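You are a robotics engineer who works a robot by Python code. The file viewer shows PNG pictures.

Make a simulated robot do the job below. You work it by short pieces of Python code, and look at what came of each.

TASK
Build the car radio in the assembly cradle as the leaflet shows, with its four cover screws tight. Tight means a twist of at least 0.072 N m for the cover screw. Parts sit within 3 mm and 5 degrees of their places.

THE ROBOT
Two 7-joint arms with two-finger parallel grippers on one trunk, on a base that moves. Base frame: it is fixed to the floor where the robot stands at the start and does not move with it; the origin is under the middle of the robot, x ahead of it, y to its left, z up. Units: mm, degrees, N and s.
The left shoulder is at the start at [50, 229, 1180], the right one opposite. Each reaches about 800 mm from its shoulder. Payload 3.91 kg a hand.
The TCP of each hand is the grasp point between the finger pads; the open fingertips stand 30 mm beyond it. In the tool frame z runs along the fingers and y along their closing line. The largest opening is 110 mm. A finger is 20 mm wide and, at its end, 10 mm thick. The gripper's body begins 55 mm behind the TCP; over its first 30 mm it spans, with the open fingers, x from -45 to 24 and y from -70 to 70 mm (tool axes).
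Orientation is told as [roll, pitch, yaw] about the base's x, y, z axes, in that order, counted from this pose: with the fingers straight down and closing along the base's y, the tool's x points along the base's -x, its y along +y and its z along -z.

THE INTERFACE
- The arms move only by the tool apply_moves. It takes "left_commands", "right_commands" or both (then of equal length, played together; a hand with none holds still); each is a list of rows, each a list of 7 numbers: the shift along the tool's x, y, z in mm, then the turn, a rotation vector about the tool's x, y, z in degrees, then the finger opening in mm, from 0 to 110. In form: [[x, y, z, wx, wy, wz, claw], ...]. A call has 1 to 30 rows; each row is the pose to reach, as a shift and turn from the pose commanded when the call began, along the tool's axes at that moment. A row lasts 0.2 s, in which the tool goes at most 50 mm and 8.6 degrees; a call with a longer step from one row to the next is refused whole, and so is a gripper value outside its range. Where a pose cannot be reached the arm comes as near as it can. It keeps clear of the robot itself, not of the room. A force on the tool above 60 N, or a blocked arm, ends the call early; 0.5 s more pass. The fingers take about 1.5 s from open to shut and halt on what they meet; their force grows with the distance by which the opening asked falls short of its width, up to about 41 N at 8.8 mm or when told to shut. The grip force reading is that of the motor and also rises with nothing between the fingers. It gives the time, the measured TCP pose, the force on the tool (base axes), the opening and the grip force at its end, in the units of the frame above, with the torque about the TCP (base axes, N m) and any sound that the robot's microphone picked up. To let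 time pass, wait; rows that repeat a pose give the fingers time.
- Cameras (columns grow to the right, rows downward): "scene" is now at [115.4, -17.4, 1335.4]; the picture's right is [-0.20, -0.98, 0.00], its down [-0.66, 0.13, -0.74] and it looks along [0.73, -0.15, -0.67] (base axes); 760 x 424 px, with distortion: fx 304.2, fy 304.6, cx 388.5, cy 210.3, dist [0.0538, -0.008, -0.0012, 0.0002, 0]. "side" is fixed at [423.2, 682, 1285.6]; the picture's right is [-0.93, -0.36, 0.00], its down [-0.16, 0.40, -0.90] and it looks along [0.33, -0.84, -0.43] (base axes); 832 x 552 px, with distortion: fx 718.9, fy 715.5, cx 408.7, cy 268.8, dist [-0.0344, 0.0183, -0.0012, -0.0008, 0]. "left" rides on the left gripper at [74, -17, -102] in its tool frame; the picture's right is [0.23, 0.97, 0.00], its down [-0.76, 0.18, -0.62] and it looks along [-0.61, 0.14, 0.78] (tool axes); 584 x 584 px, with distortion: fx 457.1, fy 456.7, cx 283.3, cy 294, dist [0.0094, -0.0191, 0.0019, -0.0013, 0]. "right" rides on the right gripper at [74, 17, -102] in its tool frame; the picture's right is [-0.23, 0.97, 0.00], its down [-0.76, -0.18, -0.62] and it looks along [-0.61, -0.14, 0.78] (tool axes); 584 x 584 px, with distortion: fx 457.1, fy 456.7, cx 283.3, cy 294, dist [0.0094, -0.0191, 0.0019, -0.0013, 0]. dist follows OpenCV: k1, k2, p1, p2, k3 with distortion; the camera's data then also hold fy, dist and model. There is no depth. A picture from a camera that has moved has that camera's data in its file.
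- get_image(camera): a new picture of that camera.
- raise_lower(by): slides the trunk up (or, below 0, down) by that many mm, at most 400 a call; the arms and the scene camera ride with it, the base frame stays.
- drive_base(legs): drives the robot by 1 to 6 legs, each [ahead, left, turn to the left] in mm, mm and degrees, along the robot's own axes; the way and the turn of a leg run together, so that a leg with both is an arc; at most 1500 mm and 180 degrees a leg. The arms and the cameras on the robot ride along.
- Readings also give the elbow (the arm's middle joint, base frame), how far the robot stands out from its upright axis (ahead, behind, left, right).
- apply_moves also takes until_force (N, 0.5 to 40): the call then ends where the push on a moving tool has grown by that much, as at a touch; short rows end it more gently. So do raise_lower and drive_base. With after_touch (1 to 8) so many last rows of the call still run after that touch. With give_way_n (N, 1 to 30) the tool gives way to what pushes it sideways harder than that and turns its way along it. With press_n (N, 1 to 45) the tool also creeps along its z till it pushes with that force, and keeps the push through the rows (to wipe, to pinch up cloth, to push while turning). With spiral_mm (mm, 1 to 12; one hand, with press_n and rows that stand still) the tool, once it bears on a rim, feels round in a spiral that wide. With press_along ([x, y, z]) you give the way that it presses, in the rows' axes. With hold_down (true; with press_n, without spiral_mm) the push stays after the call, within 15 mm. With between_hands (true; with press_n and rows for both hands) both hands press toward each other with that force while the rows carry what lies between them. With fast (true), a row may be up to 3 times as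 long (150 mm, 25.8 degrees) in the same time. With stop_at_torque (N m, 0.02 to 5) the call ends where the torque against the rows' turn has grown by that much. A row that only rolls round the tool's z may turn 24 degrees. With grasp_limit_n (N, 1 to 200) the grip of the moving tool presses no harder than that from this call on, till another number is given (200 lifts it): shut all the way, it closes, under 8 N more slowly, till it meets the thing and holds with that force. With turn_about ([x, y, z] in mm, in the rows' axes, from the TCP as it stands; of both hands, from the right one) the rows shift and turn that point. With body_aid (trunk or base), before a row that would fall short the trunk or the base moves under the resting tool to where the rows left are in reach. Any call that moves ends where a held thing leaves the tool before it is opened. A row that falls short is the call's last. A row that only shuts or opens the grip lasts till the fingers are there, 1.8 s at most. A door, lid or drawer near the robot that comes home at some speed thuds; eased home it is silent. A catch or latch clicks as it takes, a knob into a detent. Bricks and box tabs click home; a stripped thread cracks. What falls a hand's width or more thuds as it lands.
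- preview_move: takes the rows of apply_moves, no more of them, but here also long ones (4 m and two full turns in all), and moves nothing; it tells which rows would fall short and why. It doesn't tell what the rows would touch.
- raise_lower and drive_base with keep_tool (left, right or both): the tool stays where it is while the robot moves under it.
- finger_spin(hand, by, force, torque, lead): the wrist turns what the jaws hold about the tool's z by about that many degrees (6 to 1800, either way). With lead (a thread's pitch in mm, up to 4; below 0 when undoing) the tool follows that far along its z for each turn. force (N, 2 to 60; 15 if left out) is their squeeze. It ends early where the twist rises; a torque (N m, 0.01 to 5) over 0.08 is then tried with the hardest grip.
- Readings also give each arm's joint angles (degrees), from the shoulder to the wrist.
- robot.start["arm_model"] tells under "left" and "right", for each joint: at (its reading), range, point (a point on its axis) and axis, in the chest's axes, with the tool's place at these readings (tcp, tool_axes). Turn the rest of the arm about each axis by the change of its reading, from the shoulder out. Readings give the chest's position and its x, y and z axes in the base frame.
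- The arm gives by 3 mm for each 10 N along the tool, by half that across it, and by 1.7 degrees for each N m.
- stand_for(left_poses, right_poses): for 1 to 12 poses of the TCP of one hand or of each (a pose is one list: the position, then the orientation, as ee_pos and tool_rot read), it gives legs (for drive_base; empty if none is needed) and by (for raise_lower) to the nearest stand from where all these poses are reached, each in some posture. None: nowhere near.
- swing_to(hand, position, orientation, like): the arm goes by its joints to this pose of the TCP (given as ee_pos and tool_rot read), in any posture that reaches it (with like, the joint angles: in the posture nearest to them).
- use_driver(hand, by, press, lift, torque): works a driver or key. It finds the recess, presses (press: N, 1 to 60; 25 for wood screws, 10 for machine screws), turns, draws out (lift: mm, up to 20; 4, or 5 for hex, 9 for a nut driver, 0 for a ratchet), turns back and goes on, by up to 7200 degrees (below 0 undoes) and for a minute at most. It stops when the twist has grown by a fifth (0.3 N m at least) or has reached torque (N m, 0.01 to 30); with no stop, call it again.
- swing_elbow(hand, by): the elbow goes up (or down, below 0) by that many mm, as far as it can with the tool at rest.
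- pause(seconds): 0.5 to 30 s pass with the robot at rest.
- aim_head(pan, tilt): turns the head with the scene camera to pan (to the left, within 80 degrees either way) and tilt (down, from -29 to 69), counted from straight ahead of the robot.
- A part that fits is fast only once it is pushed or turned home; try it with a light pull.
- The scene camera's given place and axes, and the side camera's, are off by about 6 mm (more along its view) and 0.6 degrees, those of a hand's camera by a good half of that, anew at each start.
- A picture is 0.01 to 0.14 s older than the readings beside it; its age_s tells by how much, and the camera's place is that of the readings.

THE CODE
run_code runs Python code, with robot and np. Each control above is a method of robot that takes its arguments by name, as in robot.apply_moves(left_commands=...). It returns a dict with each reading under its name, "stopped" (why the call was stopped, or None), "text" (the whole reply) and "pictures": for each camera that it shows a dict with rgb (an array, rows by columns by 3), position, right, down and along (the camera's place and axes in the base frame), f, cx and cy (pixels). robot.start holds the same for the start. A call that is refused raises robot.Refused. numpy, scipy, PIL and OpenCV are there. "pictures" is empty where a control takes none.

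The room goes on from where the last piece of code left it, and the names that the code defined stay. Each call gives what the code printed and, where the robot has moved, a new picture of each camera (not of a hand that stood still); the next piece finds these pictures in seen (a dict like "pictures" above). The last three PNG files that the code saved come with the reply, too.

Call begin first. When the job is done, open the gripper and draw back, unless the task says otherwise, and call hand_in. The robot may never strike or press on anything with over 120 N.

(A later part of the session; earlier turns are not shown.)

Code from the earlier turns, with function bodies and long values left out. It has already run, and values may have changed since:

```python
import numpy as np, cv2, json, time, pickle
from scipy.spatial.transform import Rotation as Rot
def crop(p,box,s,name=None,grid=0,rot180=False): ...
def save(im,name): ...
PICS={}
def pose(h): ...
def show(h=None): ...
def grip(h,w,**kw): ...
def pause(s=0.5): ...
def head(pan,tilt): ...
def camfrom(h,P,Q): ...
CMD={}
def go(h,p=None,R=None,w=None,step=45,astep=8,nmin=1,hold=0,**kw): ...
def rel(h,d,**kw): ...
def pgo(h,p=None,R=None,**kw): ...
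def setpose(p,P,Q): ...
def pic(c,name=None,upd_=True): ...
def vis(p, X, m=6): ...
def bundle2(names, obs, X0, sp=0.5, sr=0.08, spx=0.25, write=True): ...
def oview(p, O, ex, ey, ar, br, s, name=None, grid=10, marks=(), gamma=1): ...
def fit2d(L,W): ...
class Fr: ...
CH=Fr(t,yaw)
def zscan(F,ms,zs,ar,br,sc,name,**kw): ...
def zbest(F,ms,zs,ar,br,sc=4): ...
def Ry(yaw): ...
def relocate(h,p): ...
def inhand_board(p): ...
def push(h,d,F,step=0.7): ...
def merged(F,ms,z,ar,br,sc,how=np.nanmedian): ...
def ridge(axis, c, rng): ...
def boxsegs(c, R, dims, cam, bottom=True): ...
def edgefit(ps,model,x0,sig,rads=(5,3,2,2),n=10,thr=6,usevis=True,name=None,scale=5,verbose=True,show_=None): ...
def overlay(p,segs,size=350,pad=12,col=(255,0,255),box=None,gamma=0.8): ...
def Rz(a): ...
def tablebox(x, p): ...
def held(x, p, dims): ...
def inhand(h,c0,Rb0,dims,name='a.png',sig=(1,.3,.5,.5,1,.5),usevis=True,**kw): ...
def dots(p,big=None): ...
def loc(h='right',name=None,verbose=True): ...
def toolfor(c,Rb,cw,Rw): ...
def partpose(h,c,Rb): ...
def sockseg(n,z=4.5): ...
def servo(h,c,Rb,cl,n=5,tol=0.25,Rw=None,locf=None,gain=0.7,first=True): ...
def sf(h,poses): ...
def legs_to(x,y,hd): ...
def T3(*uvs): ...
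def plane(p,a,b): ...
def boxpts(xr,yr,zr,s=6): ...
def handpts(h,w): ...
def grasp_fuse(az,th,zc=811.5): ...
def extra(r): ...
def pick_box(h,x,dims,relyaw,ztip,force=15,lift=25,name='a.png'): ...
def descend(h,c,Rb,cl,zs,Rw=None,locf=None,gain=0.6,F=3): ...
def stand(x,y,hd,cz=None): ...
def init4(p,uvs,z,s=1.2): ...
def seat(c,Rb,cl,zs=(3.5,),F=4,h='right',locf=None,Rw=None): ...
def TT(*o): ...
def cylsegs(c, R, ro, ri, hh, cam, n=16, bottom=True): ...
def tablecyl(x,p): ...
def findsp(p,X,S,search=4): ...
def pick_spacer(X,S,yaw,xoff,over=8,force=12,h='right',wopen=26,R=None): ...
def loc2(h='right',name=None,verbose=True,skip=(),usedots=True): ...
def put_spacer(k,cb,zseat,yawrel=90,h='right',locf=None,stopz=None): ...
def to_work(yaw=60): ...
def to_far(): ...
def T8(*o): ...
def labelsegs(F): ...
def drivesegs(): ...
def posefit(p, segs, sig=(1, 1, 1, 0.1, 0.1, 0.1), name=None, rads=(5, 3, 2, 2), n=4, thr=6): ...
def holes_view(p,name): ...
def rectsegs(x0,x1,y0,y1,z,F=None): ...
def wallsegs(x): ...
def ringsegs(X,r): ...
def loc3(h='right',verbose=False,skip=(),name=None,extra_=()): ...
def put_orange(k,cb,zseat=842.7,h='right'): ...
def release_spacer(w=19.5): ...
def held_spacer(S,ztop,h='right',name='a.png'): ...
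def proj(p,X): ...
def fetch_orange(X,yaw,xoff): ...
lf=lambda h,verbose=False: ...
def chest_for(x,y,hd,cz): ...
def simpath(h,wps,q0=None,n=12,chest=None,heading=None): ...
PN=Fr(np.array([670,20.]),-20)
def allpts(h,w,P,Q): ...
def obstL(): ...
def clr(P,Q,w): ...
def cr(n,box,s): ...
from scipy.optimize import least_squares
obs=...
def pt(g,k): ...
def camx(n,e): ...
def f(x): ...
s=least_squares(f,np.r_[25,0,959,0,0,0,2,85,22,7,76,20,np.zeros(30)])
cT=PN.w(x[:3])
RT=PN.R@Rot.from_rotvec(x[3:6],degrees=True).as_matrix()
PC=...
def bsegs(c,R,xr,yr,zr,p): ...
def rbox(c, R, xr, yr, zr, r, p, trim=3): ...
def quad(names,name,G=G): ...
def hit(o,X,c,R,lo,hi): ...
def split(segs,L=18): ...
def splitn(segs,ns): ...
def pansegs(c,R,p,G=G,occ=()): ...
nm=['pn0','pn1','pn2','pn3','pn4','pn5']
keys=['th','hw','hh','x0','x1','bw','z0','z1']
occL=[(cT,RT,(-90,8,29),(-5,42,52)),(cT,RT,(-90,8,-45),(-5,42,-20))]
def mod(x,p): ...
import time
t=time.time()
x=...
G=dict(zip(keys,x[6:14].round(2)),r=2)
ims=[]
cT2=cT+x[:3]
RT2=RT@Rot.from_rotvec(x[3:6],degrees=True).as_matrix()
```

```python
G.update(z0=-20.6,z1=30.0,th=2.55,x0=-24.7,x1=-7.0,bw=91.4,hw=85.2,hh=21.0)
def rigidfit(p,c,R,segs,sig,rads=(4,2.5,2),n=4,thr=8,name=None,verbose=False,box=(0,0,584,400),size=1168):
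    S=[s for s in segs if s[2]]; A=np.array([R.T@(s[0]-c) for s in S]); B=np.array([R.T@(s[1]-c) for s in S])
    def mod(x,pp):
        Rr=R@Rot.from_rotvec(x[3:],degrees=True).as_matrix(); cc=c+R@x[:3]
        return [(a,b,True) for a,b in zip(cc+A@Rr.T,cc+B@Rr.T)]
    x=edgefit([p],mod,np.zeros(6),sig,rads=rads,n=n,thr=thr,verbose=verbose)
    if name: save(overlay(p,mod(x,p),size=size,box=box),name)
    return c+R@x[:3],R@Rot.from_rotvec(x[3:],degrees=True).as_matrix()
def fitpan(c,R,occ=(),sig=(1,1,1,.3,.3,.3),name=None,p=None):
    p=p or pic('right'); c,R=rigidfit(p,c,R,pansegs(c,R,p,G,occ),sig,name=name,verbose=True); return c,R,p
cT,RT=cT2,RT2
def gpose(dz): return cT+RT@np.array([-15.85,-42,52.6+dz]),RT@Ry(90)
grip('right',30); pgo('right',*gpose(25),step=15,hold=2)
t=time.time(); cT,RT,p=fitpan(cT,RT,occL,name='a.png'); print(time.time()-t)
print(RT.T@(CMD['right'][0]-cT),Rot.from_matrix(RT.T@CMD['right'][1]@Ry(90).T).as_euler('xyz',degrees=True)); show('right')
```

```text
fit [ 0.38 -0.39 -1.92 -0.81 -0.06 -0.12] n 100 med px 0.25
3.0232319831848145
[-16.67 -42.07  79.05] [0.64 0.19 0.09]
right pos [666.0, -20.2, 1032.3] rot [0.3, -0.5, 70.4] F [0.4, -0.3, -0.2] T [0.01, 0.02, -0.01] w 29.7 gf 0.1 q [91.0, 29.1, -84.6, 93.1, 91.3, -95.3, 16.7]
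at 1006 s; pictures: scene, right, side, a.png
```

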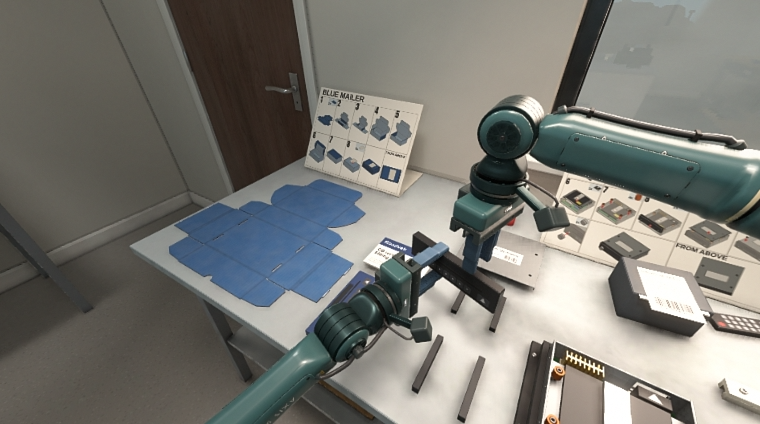

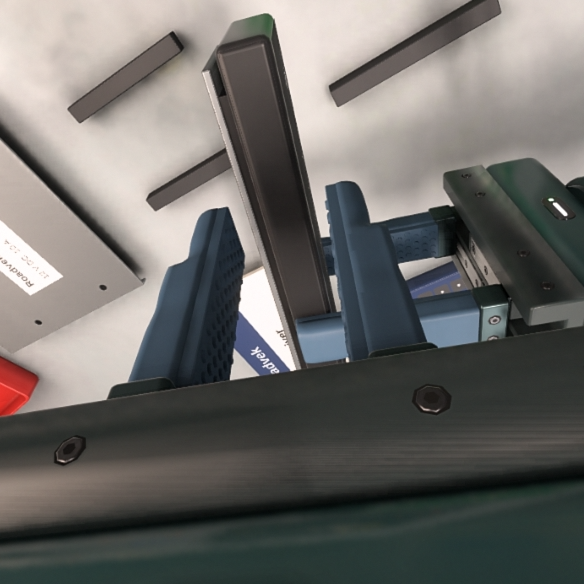

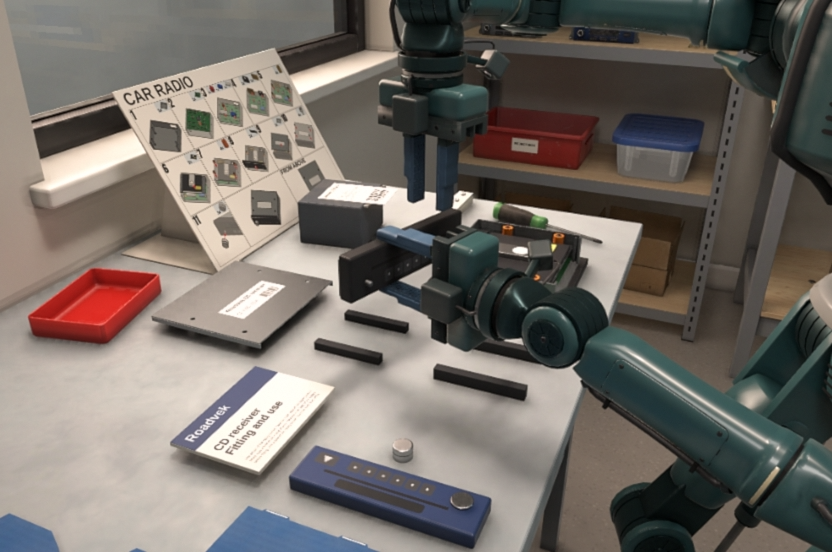

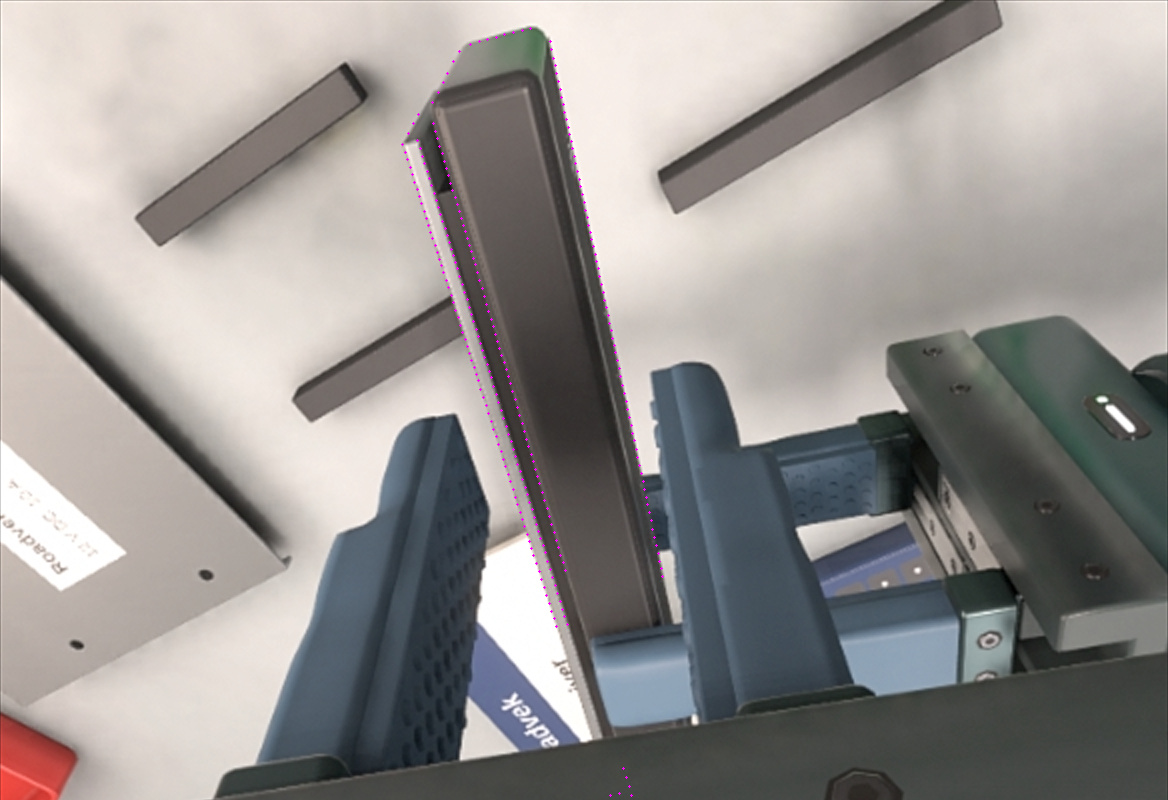

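```python
RT=Rot.from_matrix([RT,RT2]).mean().as_matrix()
grip('right',26); go('right',*gpose(11),step=5,hold=2)
cT,RT,p=fitpan(cT,RT,occL,sig=(1,1,1,.1,.2,.2))
print(RT.T@(CMD['right'][0]-cT),Rot.from_matrix(RT.T@CMD['right'][1]@Ry(90).T).as_euler('xyz',degrees=True))
r=go('right',*gpose(3),step=2,hold=1,until_force=2.5)
cT,RT,p=fitpan(cT,RT,occL,sig=(1,1,1,.1,.2,.2))
print(RT.T@(CMD['right'][0]-cT),Rot.from_matrix(RT.T@CMD['right'][1]@Ry(90).T).as_euler('xyz',degrees=True))
if not r['stopped']: r=push('right',[0,0,-6],2,step=0.6)
cT,RT,p=fitpan(cT,RT,occL,sig=(1,1,1,.1,.2,.2),name='a.png')
print(RT.T@(CMD['right'][0]-cT),Rot.from_matrix(RT.T@CMD['right'][1]@Ry(90).T).as_euler('xyz',degrees=True)); show('right'); show('left')
```

```text
fit [ 0.19  0.05 -0.11 -0.04 -0.01  0.06] n 88 med px 0.22
[-15.65 -42.52  64.1 ] [ 0.12  0.1  -0.02]
fit [-0.22 -0.78  1.1  -0.1   0.05 -0.05] n 84 med px 0.23
[-15.91 -41.32  54.9 ] [ 0.03 -0.15  0.04]
  >> stopped in row 11 (right hand): force stop
   push -> [667.1, -19.6, 1004.2] [-0.3, 0.6, -0.6] [0.01, -0.03, 0.03] w 26.8
fit [-0.03  1.24 -0.52 -0.04  0.01 -0.2 ] n 78 med px 0.24
[-15.91 -41.45  51.16] [ 0.02 -0.28  0.19]
right pos [667.1, -19.6, 1004.2] rot [-0.1, -0.1, 70.4] F [-0.3, 0.6, -0.6] T [0.01, -0.03, 0.03] w 26.8 gf 0.0 q [88.2, 29.1, -86.0, 93.3, 88.5, -93.0, 16.7]
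left pos [668.1, 52.3, 958.6] rot [-89.9, -0.4, 69.8] F [0.5, 0.3, -1.4] T [0.07, 0.04, 0.02] w 50.5 gf 23.8 q [17.3, 14.7, -41.2, 102.2, -162.6, 15.3, -84.9]
at 1012 s; pictures: scene, right, side, a.png
```

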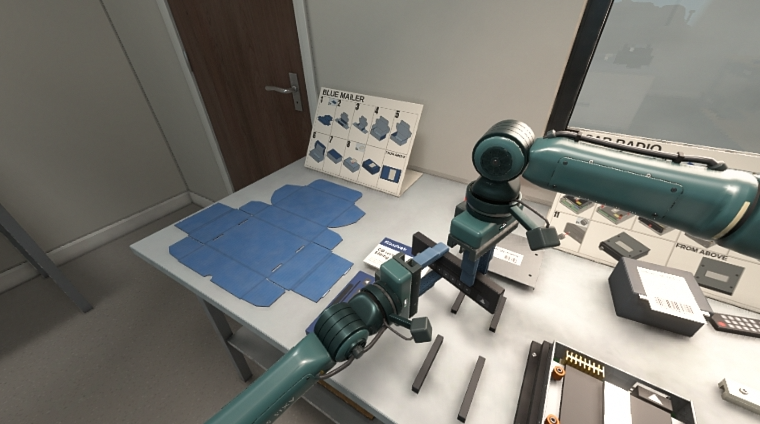

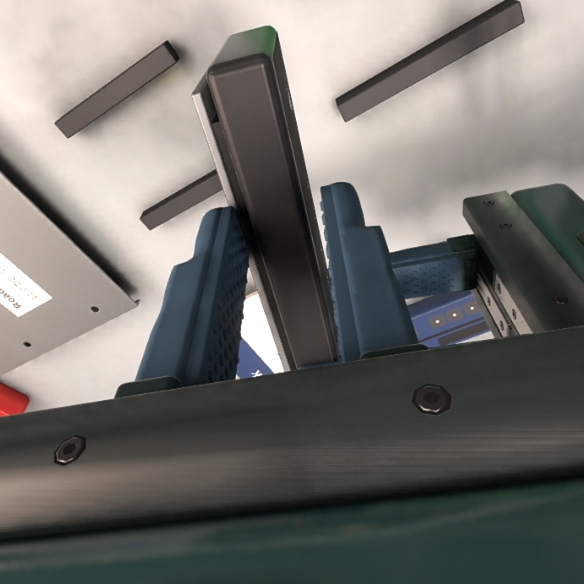

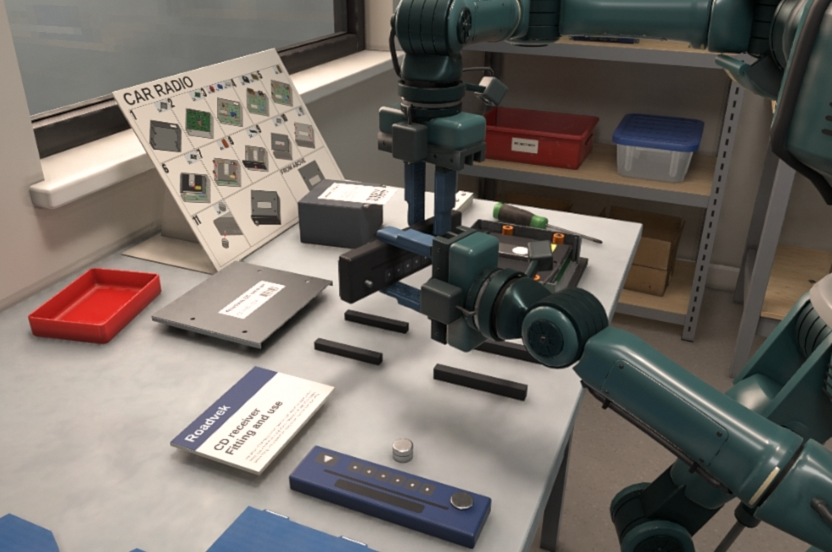

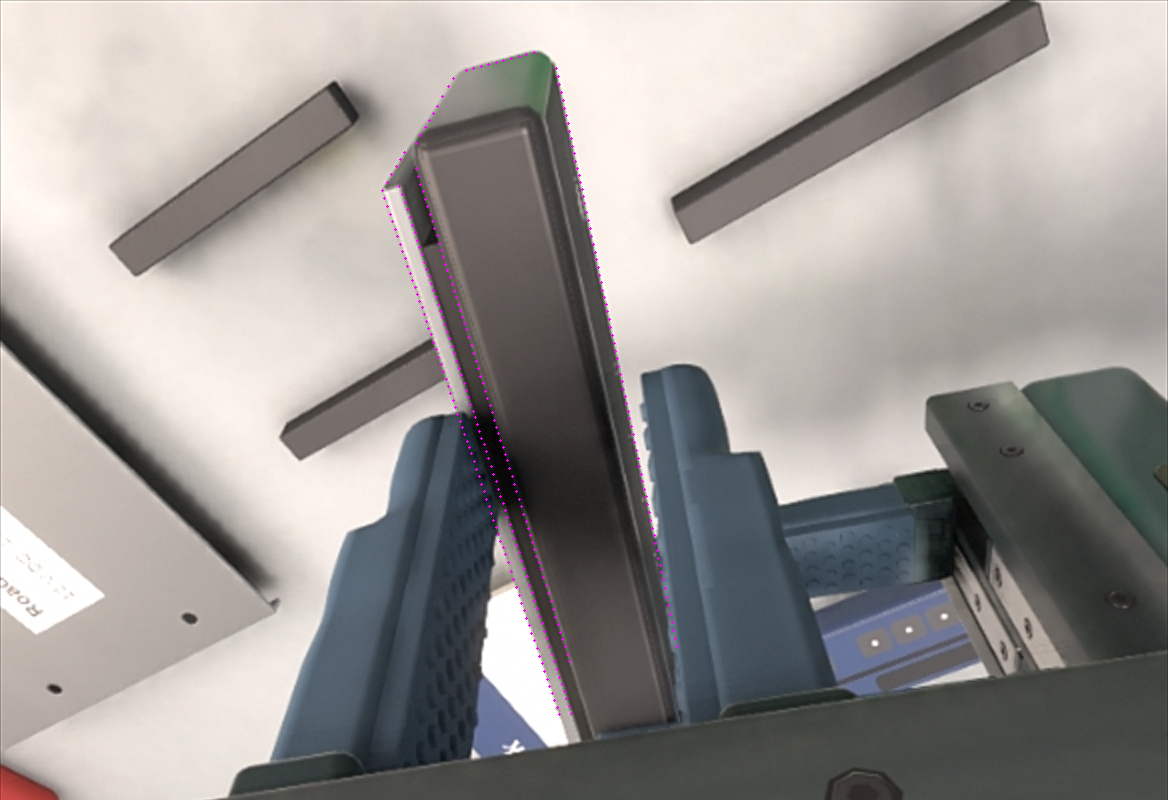

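```python
rel('right',[0,0,0.7],hold=2); grip('right',0,grasp_limit_n=38); pause(0.6); show('right'); show('left')
cT,RT,p=fitpan(cT,RT,occL,sig=(1,1,1,.3,.3,.3),name='a.png')
print(RT.T@(CMD['right'][0]-cT),Rot.from_matrix(RT.T@CMD['right'][1]@Ry(90).T).as_euler('xyz',degrees=True))
```

```text
right pos [667.5, -20.1, 1004.6] rot [-0.1, -0.2, 70.4] F [0.4, -0.3, 0.0] T [0.04, 0.0, 0.0] w 16.5 gf 40.6 q [88.3, 29.1, -85.9, 93.5, 88.5, -93.1, 16.8]
left pos [668.0, 52.3, 958.3] rot [-89.8, -0.3, 69.9] F [-0.7, -0.2, -0.4] T [0.0, 0.01, -0.01] w 50.5 gf 23.6 q [17.3, 14.7, -41.3, 102.2, -162.5, 15.2, -84.9]
fit [ 0.26  0.03 -1.4  -0.32  0.01 -0.07] n 64 med px 0.25
[-15.91 -42.01  52.64] [ 0.34 -0.3   0.28]
at 1015 s; pictures: scene, right, side, a.png
```

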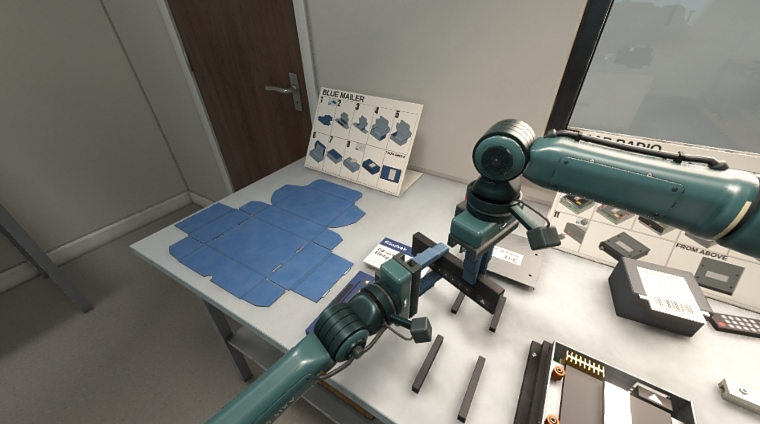

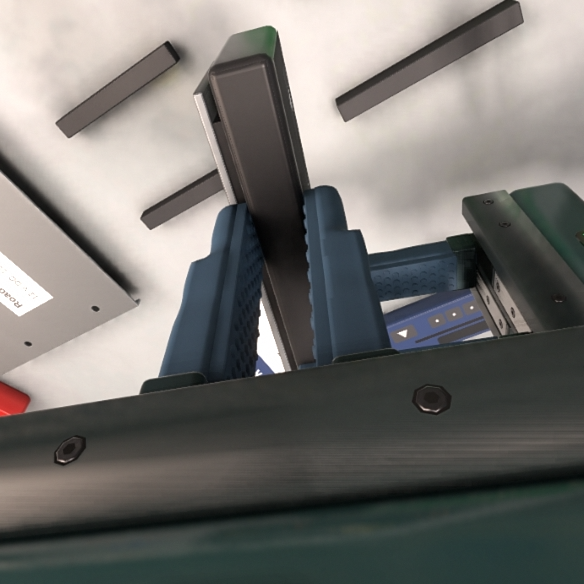

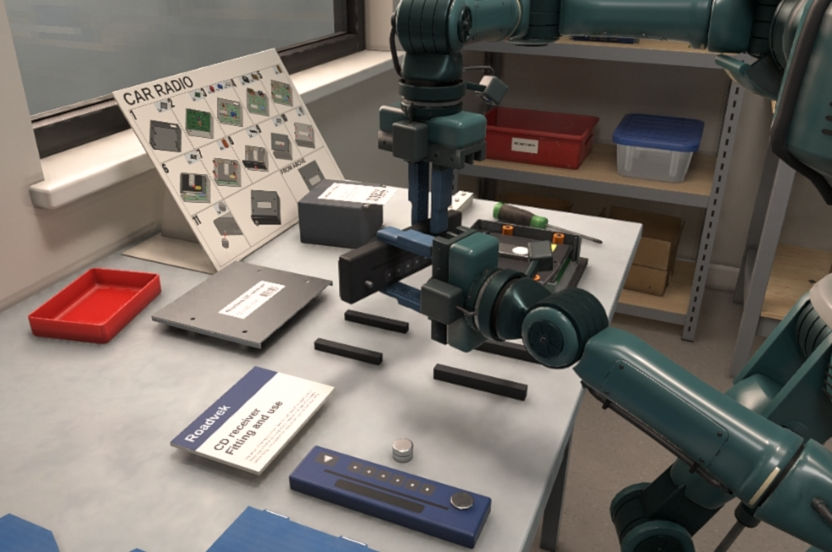

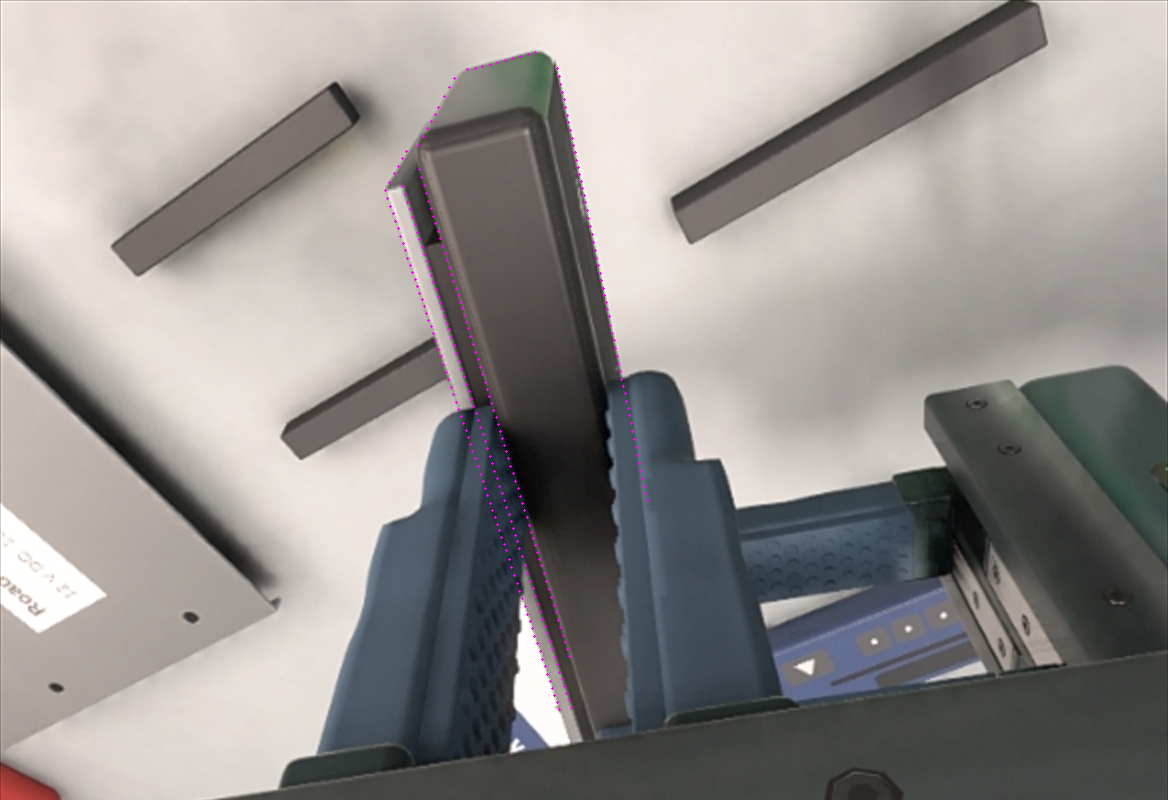

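```python
grip('left',58); pause(1.0); show('right')
def inh(name=None):
    global cP,RbP
    p=pic('right'); t=setpose(p,np.zeros(3),np.eye(3)); c,R=rigidfit(t,cP,RbP,pansegs(cP,RbP,t,G,()),(.7,.7,.4,.3,.4,.3),name=name,verbose=True)
    print('TCP in part',(-R.T@c).round(2),Rot.from_matrix(Ry(90)@R).as_euler('xyz',degrees=True).round(2)); return c,R
RbP=Ry(90).T; cP=-RbP@np.array([-15.9,-41.8,52.0])
c1,R1=inh('a.png')
if abs(Rot.from_matrix(Ry(90)@R1).as_euler('xyz',degrees=True)[0])<1.5:
    grip('left',70); P,Q=pose('left'); go('left',P-Q[:,2]*40,Q,step=10); pause(1.0); c1,R1=inh('a.png')
show('left')
```

```text
right pos [666.7, -20.3, 1005.2] rot [-0.1, -0.1, 70.4] F [0.3, -0.5, -0.9] T [-0.02, 0.01, 0.02] w 16.5 gf 40.8 q [88.3, 29.1, -85.9, 93.4, 88.6, -93.2, 16.7]
fit [-0.18 -0.25 -0.22 -0.2   0.17 -0.24] n 72 med px 0.25
TCP in part [-15.7  -41.8   52.03] [-0.2   0.17 -0.24]
fit [-0.2  -0.26 -0.24 -0.28  0.16 -0.22] n 72 med px 0.24
TCP in part [-15.68 -41.85  51.99] [-0.28  0.16 -0.22]
left pos [632.6, 65.5, 959.3] rot [-89.4, -0.6, 69.9] F [-0.5, -0.4, 0.0] T [0.03, -0.03, -0.02] w 70.7 gf 0.1 q [10.5, 18.0, -37.4, 109.5, -156.0, 16.6, -93.0]
at 1019 s; pictures: scene, left, side, a.png
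```

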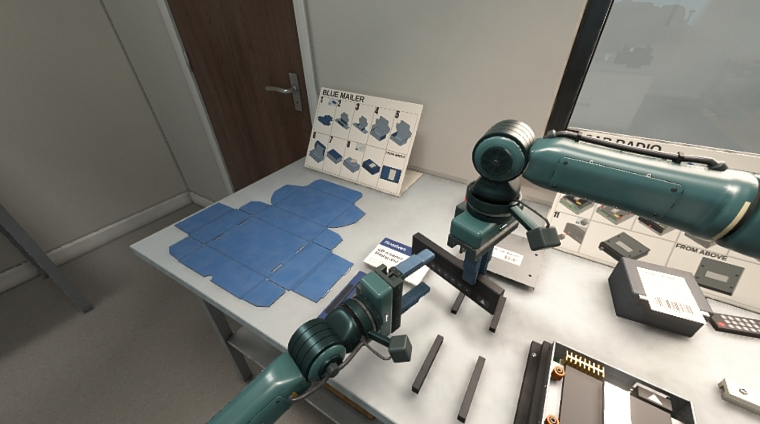

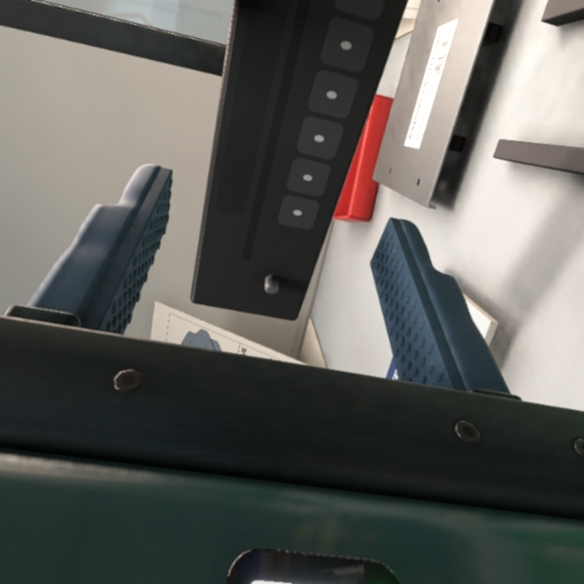

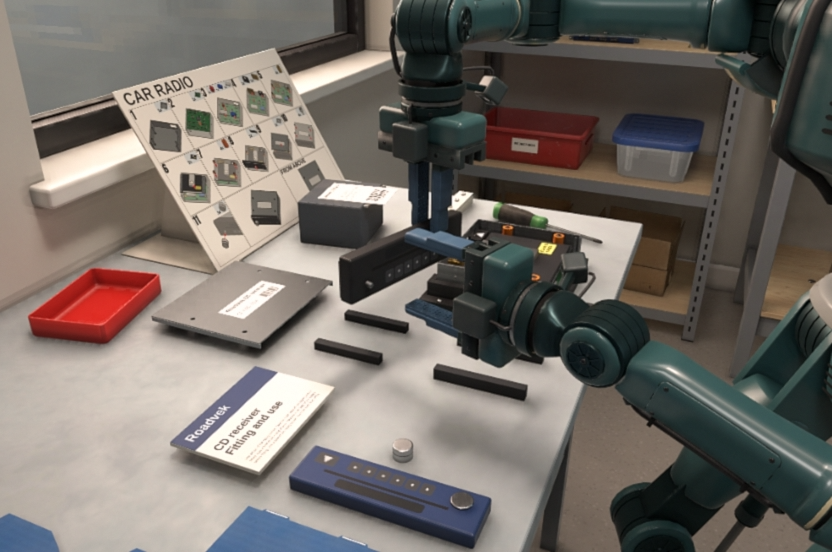

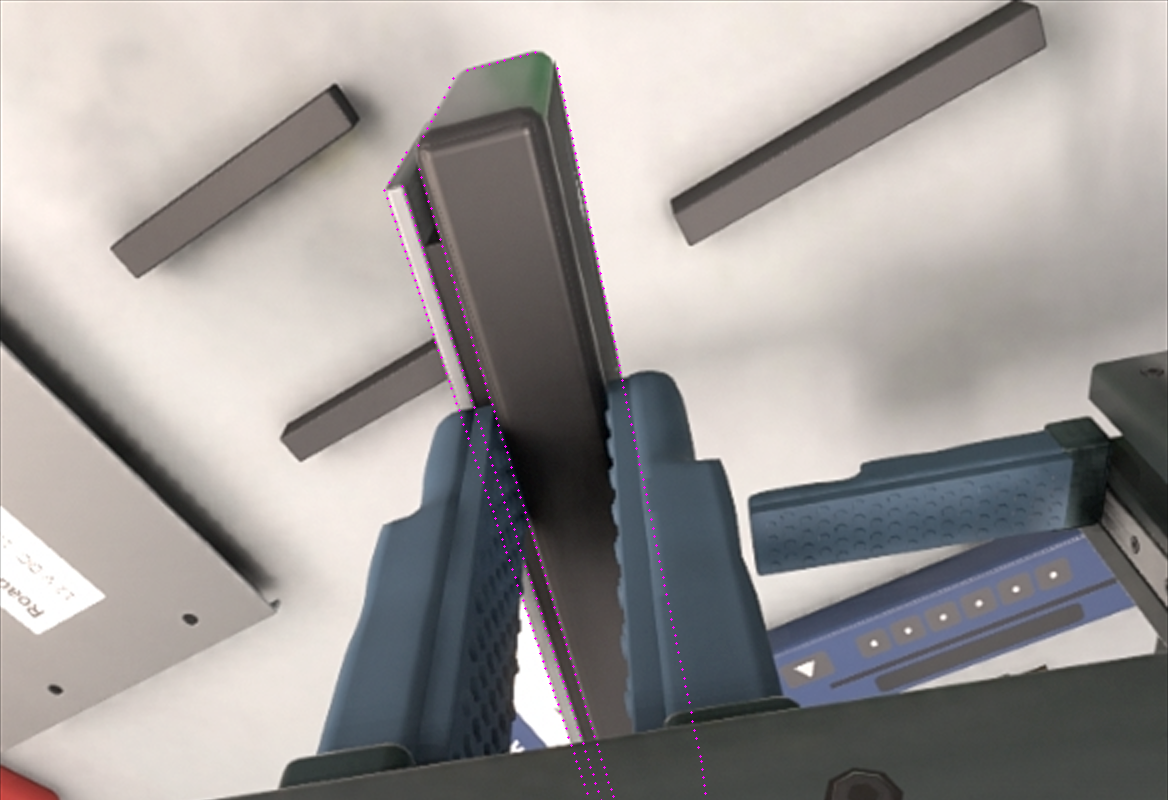

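```python
cP,RbP=c1,R1
P,Q=pose('left'); go('left',P-Q[:,2]*40+[0,60,30],Q,step=25)
pgo('left',[452,366,1070],Ry(83),step=35); show('left')
head(-35,42)
clP=np.array([-66.1,0,831.5])
P,Q=toolfor(cP,RbP,CH.w(clP+[0,0,110]),CH.R); pgo('right',P,Q,step=25,astep=5)
P,Q=toolfor(cP,RbP,CH.w(clP+[0,0,75]),CH.R); pgo('right',P,Q,step=10,hold=2)
c1,R1=inh()
q=loc3('right',verbose=True,name='a.png'); print(partpose('right',cP,RbP)); show('right')
```

```text
left pos [451.7, 366.6, 1069.0] rot [0.1, 0.1, 83.4] F [0.4, 1.0, 0.2] T [0.02, 0.01, -0.03] w 70.7 gf 0.0 q [66.8, 60.4, -45.7, 104.5, -95.5, 115.7, -81.2]
PREVIEW: right hand would fall short: row 7 (row 7: joint 4 at its end (1 is at the shoulder); short by 37.0 mm and 2.0 degrees; the last pose is in reach with the trunk moved by -100.0 mm; with body_aid the robot looks for a place from which the rows are in reach)
Traceback (most recent call last):
  File "code128", line 6, in <module>
    P,Q=toolfor(cP,RbP,CH.w(clP+[0,0,110]),CH.R); pgo('right',P,Q,step=25,astep=5)
                                                  ~~~^^^^^^^^^^^^^^^^^^^^^^^^^^^^^
RuntimeError: preview
at 1025 s; pictures: scene, left, side
```

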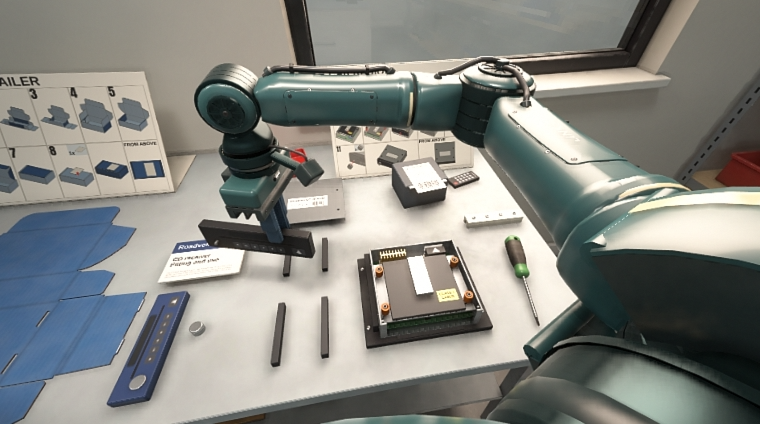

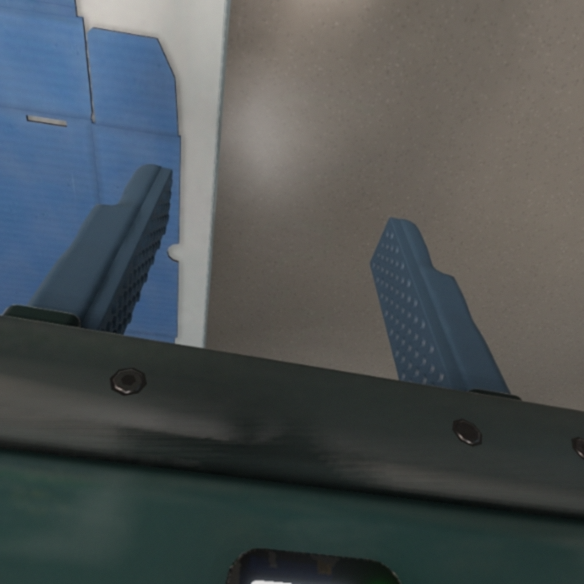

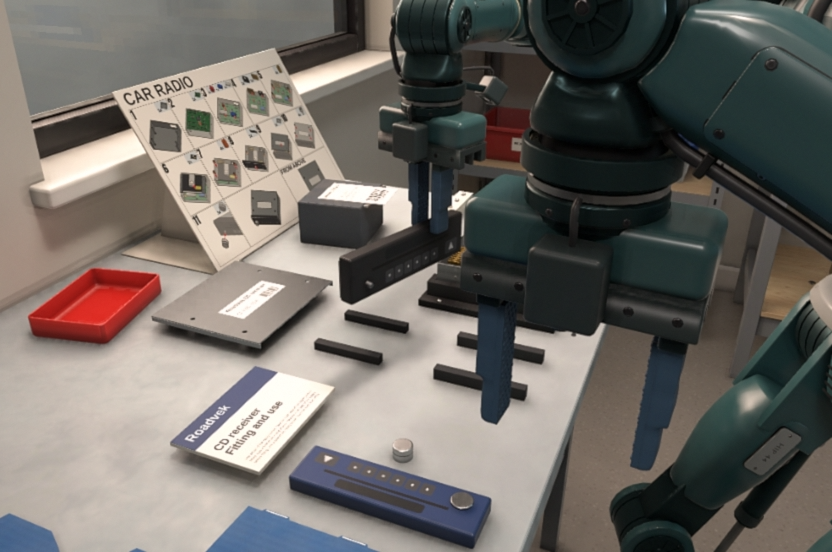

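```python
pgo('left',[470,380,1010],Ry(83))
stand(85,-115,22); head(-30,38)
P,Q=toolfor(cP,RbP,CH.w(clP+[0,0,110]),CH.R); pgo('right',P,Q,step=25,astep=5)
P,Q=toolfor(cP,RbP,CH.w(clP+[0,0,75]),CH.R); pgo('right',P,Q,step=10,hold=2)
c1,R1=inh()
q=loc3('right',verbose=True,name='a.png'); print(partpose('right',cP,RbP)); show('right')
```

```text
base [89.0, -112.8, 22.9] chest [87.6, -112.8, 1184.5]
fit [ 0.04 -0.14 -0.15 -0.05  0.05  0.01] n 75 med px 0.25
TCP in part [-15.78 -41.76  52.09] [-0.32  0.21 -0.22]
fit [ 1.14 -1.11 -0.74 -0.07  0.05  0.02] n 132 med px 0.24
(array([-67.98,   0.48, 907.52]), array([ 0.17, -0.01,  0.01]))
right pos [525.7, -291.4, 958.4] rot [-0.1, -0.4, 88.0] F [0.7, -0.3, 0.3] T [-0.07, 0.01, -0.04] w 16.5 gf 41.8 q [79.0, 82.6, -86.3, 128.1, 84.5, -84.8, -19.4]
at 1033 s; pictures: scene, right, left, side, a.png
```

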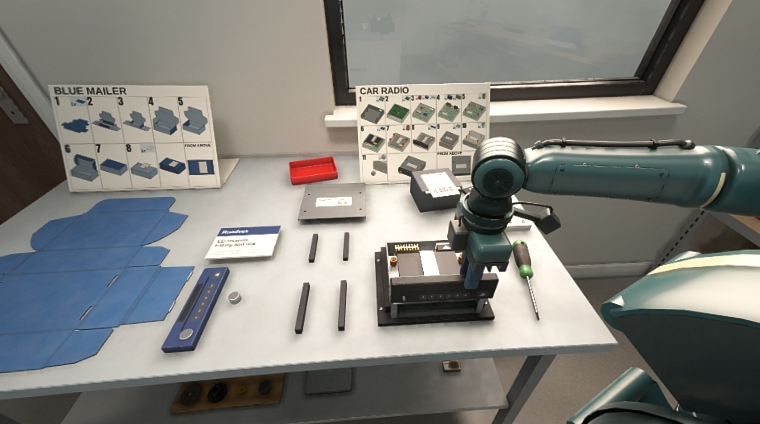

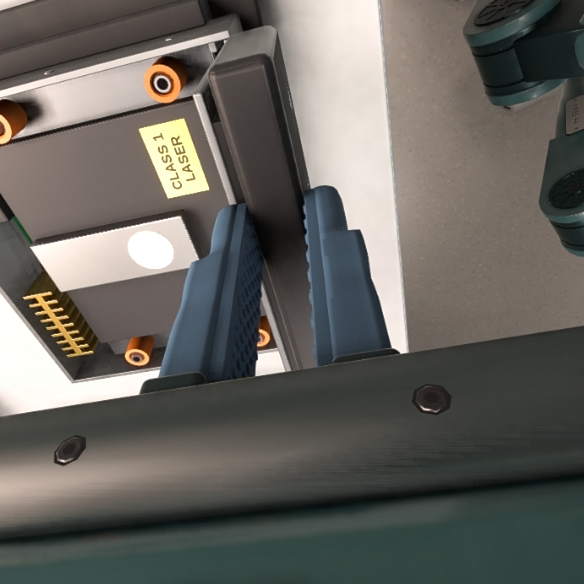

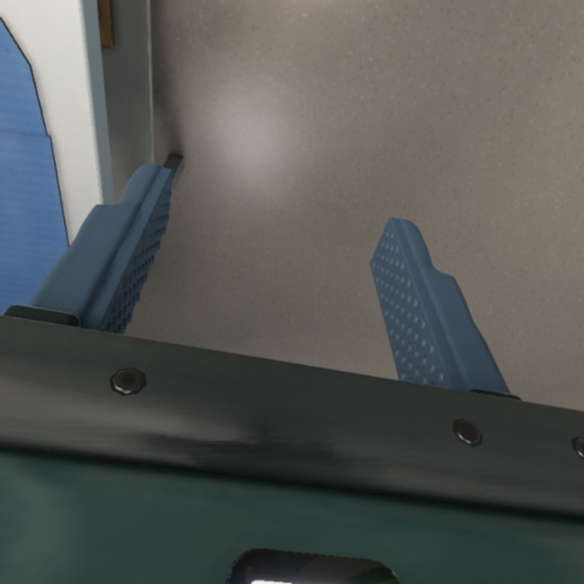

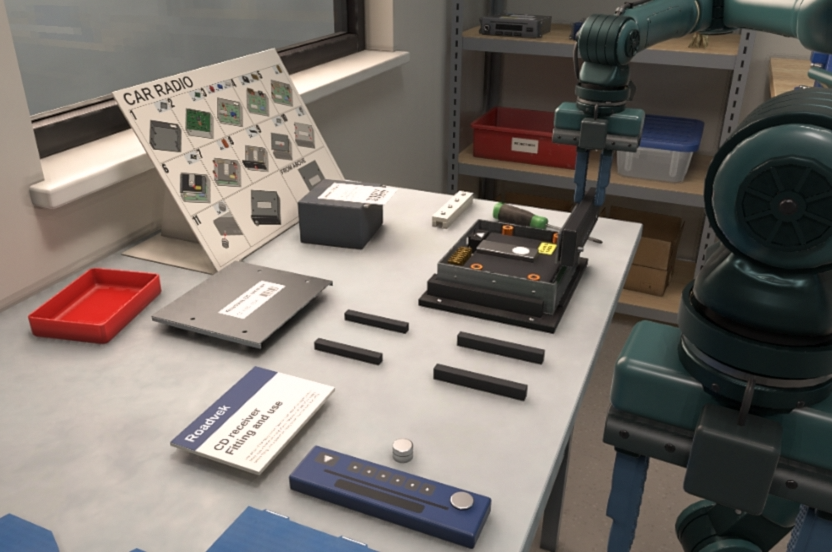

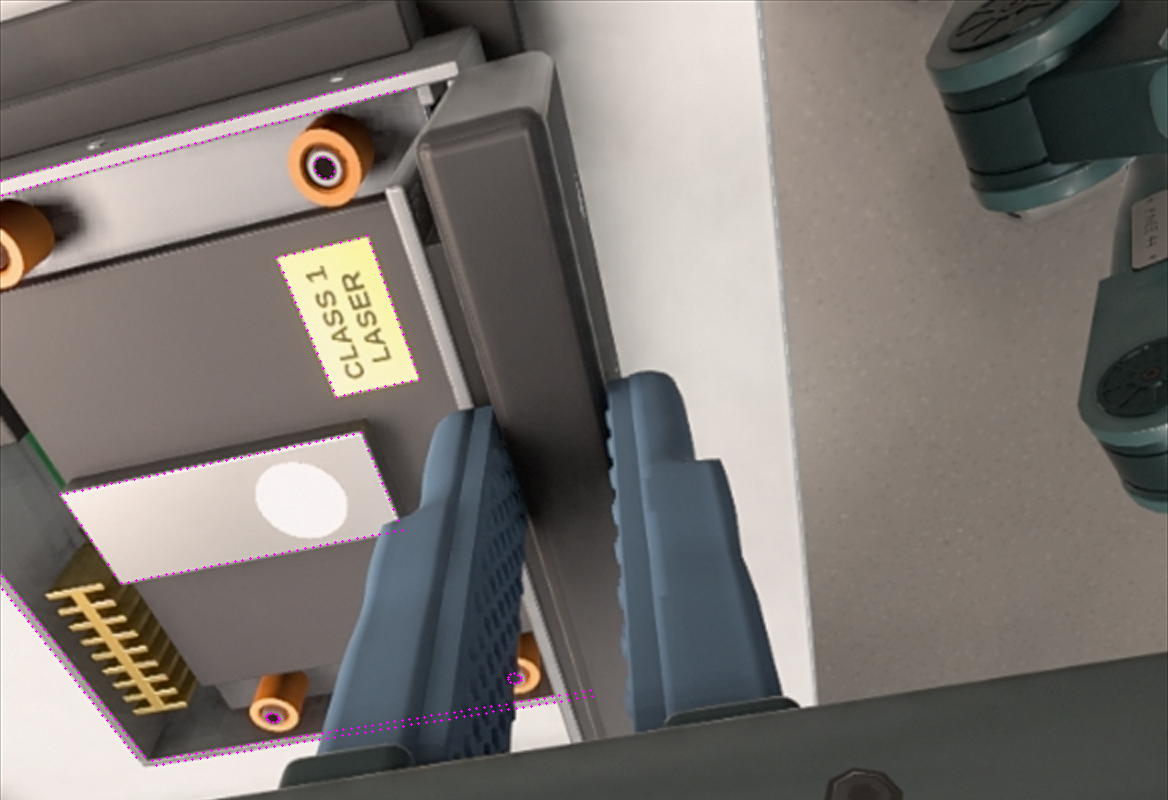

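```python
lf=lambda h,verbose=False: loc3(h,skip=(0,))
q,r=descend('right',cP,RbP,clP,[64,57,53,51.5],locf=lf,F=2.5)
RAIL=[s for sg in(-1,1) for s in rectsegs(-72.2,-69.5,sg*78.3,sg*86.2,859.2)+rectsegs(-65,-62,sg*82,sg*86.2,859.2)]
P,Q=CMD['right']
save(overlay(q,RAIL+pansegs(P+Q@cP,Q@RbP,q,G),size=1000,box=(170,5,300,115)),'a.png'); save(crop(q,(170,5,300,115),7),'b.png')
```

```text
z 64 part [ 0.52  0.16 63.32] [ 0.18 -0.02  0.04] [0.2, -0.5, 0.6]
  z 57 part [-0.42  0.12 56.92] [ 0.2  -0.06  0.02] [0.7, 0.5, -0.3]
  z 53 part [ 0.8  -0.21 52.77] [ 0.16 -0.03  0.02] [-0.4, 0.3, -0.2]
  z 51.5 part [-0.51 -0.07 51.34] [ 0.18 -0.05 -0.  ] [0.4, -0.4, 0.1]
at 1037 s; pictures: scene, right, side, a.png, b.png
```

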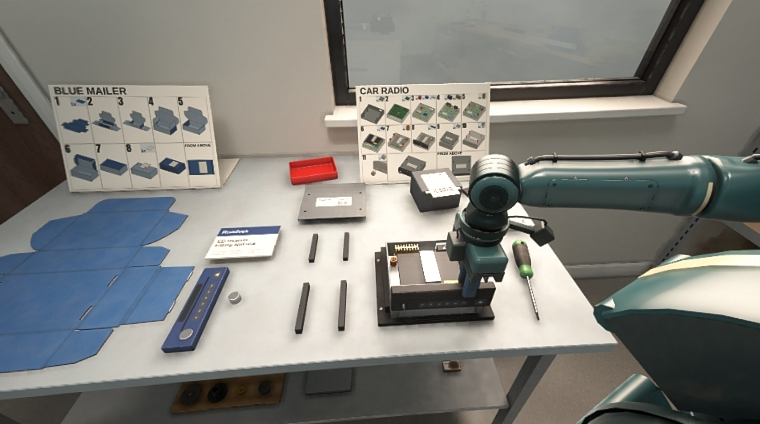

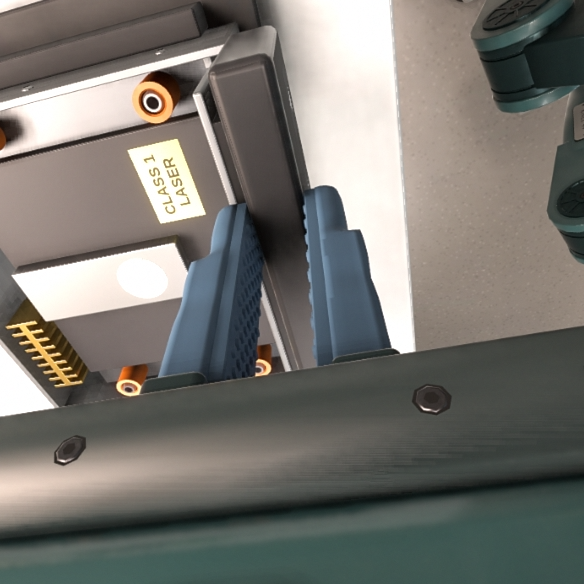

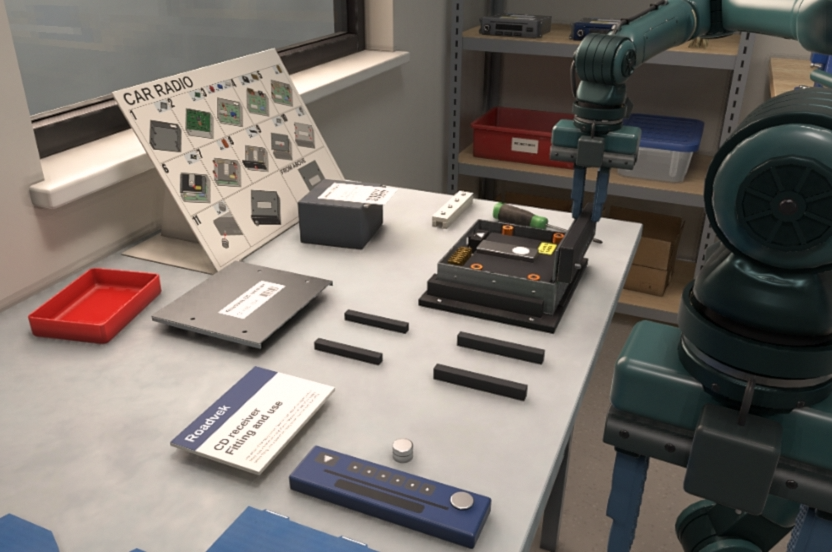

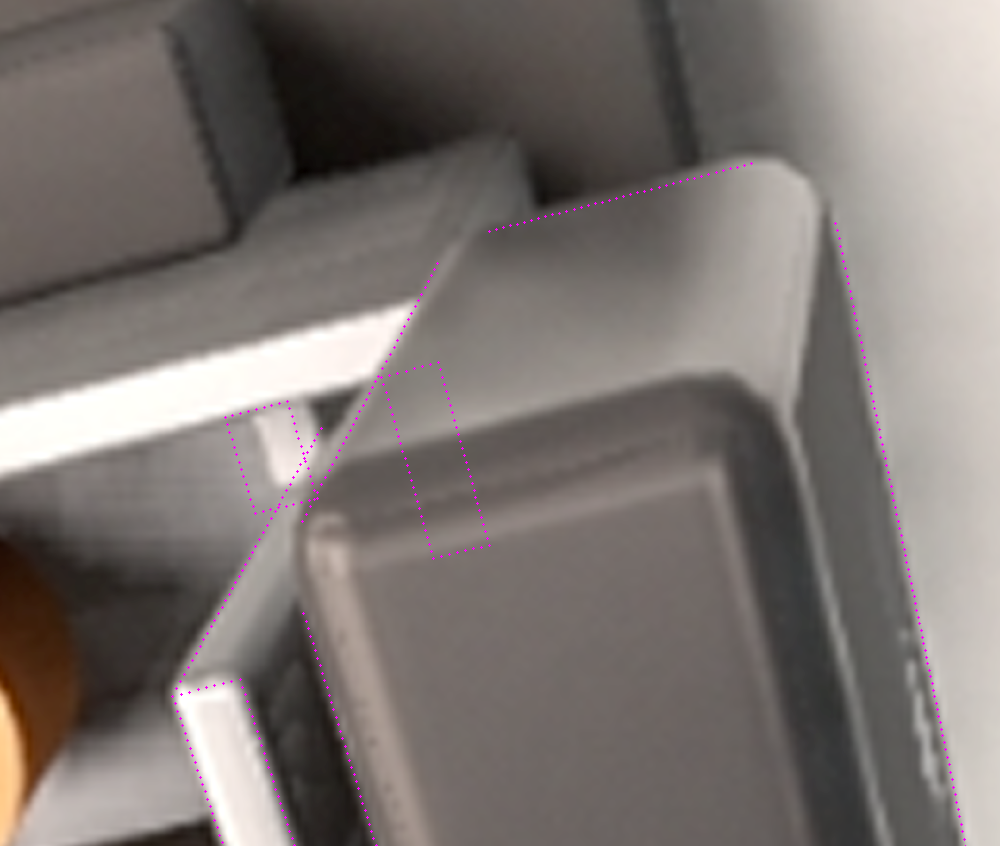

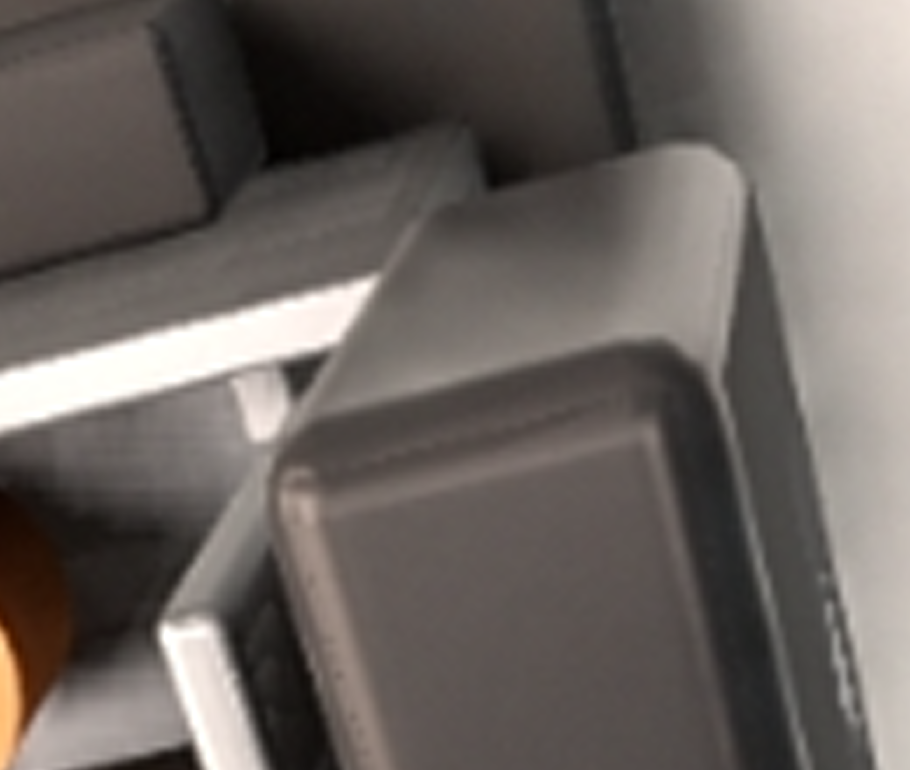

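```python
q,r=descend('right',cP,RbP,clP,[46,42,37,30,22,14,8,4],locf=lf,F=2.5,gain=0.5)
show('right'); c1,R1=inh(); save(crop(q,(120,5,340,215),4),'b.png')
```

```text
>> stopped in row 3 (right hand): force stop
  z 46 part [ 0.45 -0.13 49.64] [0.16 0.01 0.02] [0.5, 0.2, 0.4]
right pos [527.5, -290.2, 934.1] rot [-0.1, -0.4, 88.0] F [0.5, 0.2, 0.4] T [-0.05, 0.01, -0.02] w 16.5 gf 41.8 q [75.7, 81.7, -88.1, 126.6, 81.0, -81.0, -19.6]
fit [ 0.   -0.1  -0.17  0.05  0.09  0.06] n 75 med px 0.24
TCP in part [-15.81 -41.7   52.17] [-0.23  0.24 -0.16]
at 1038 s; pictures: scene, side, b.png
```

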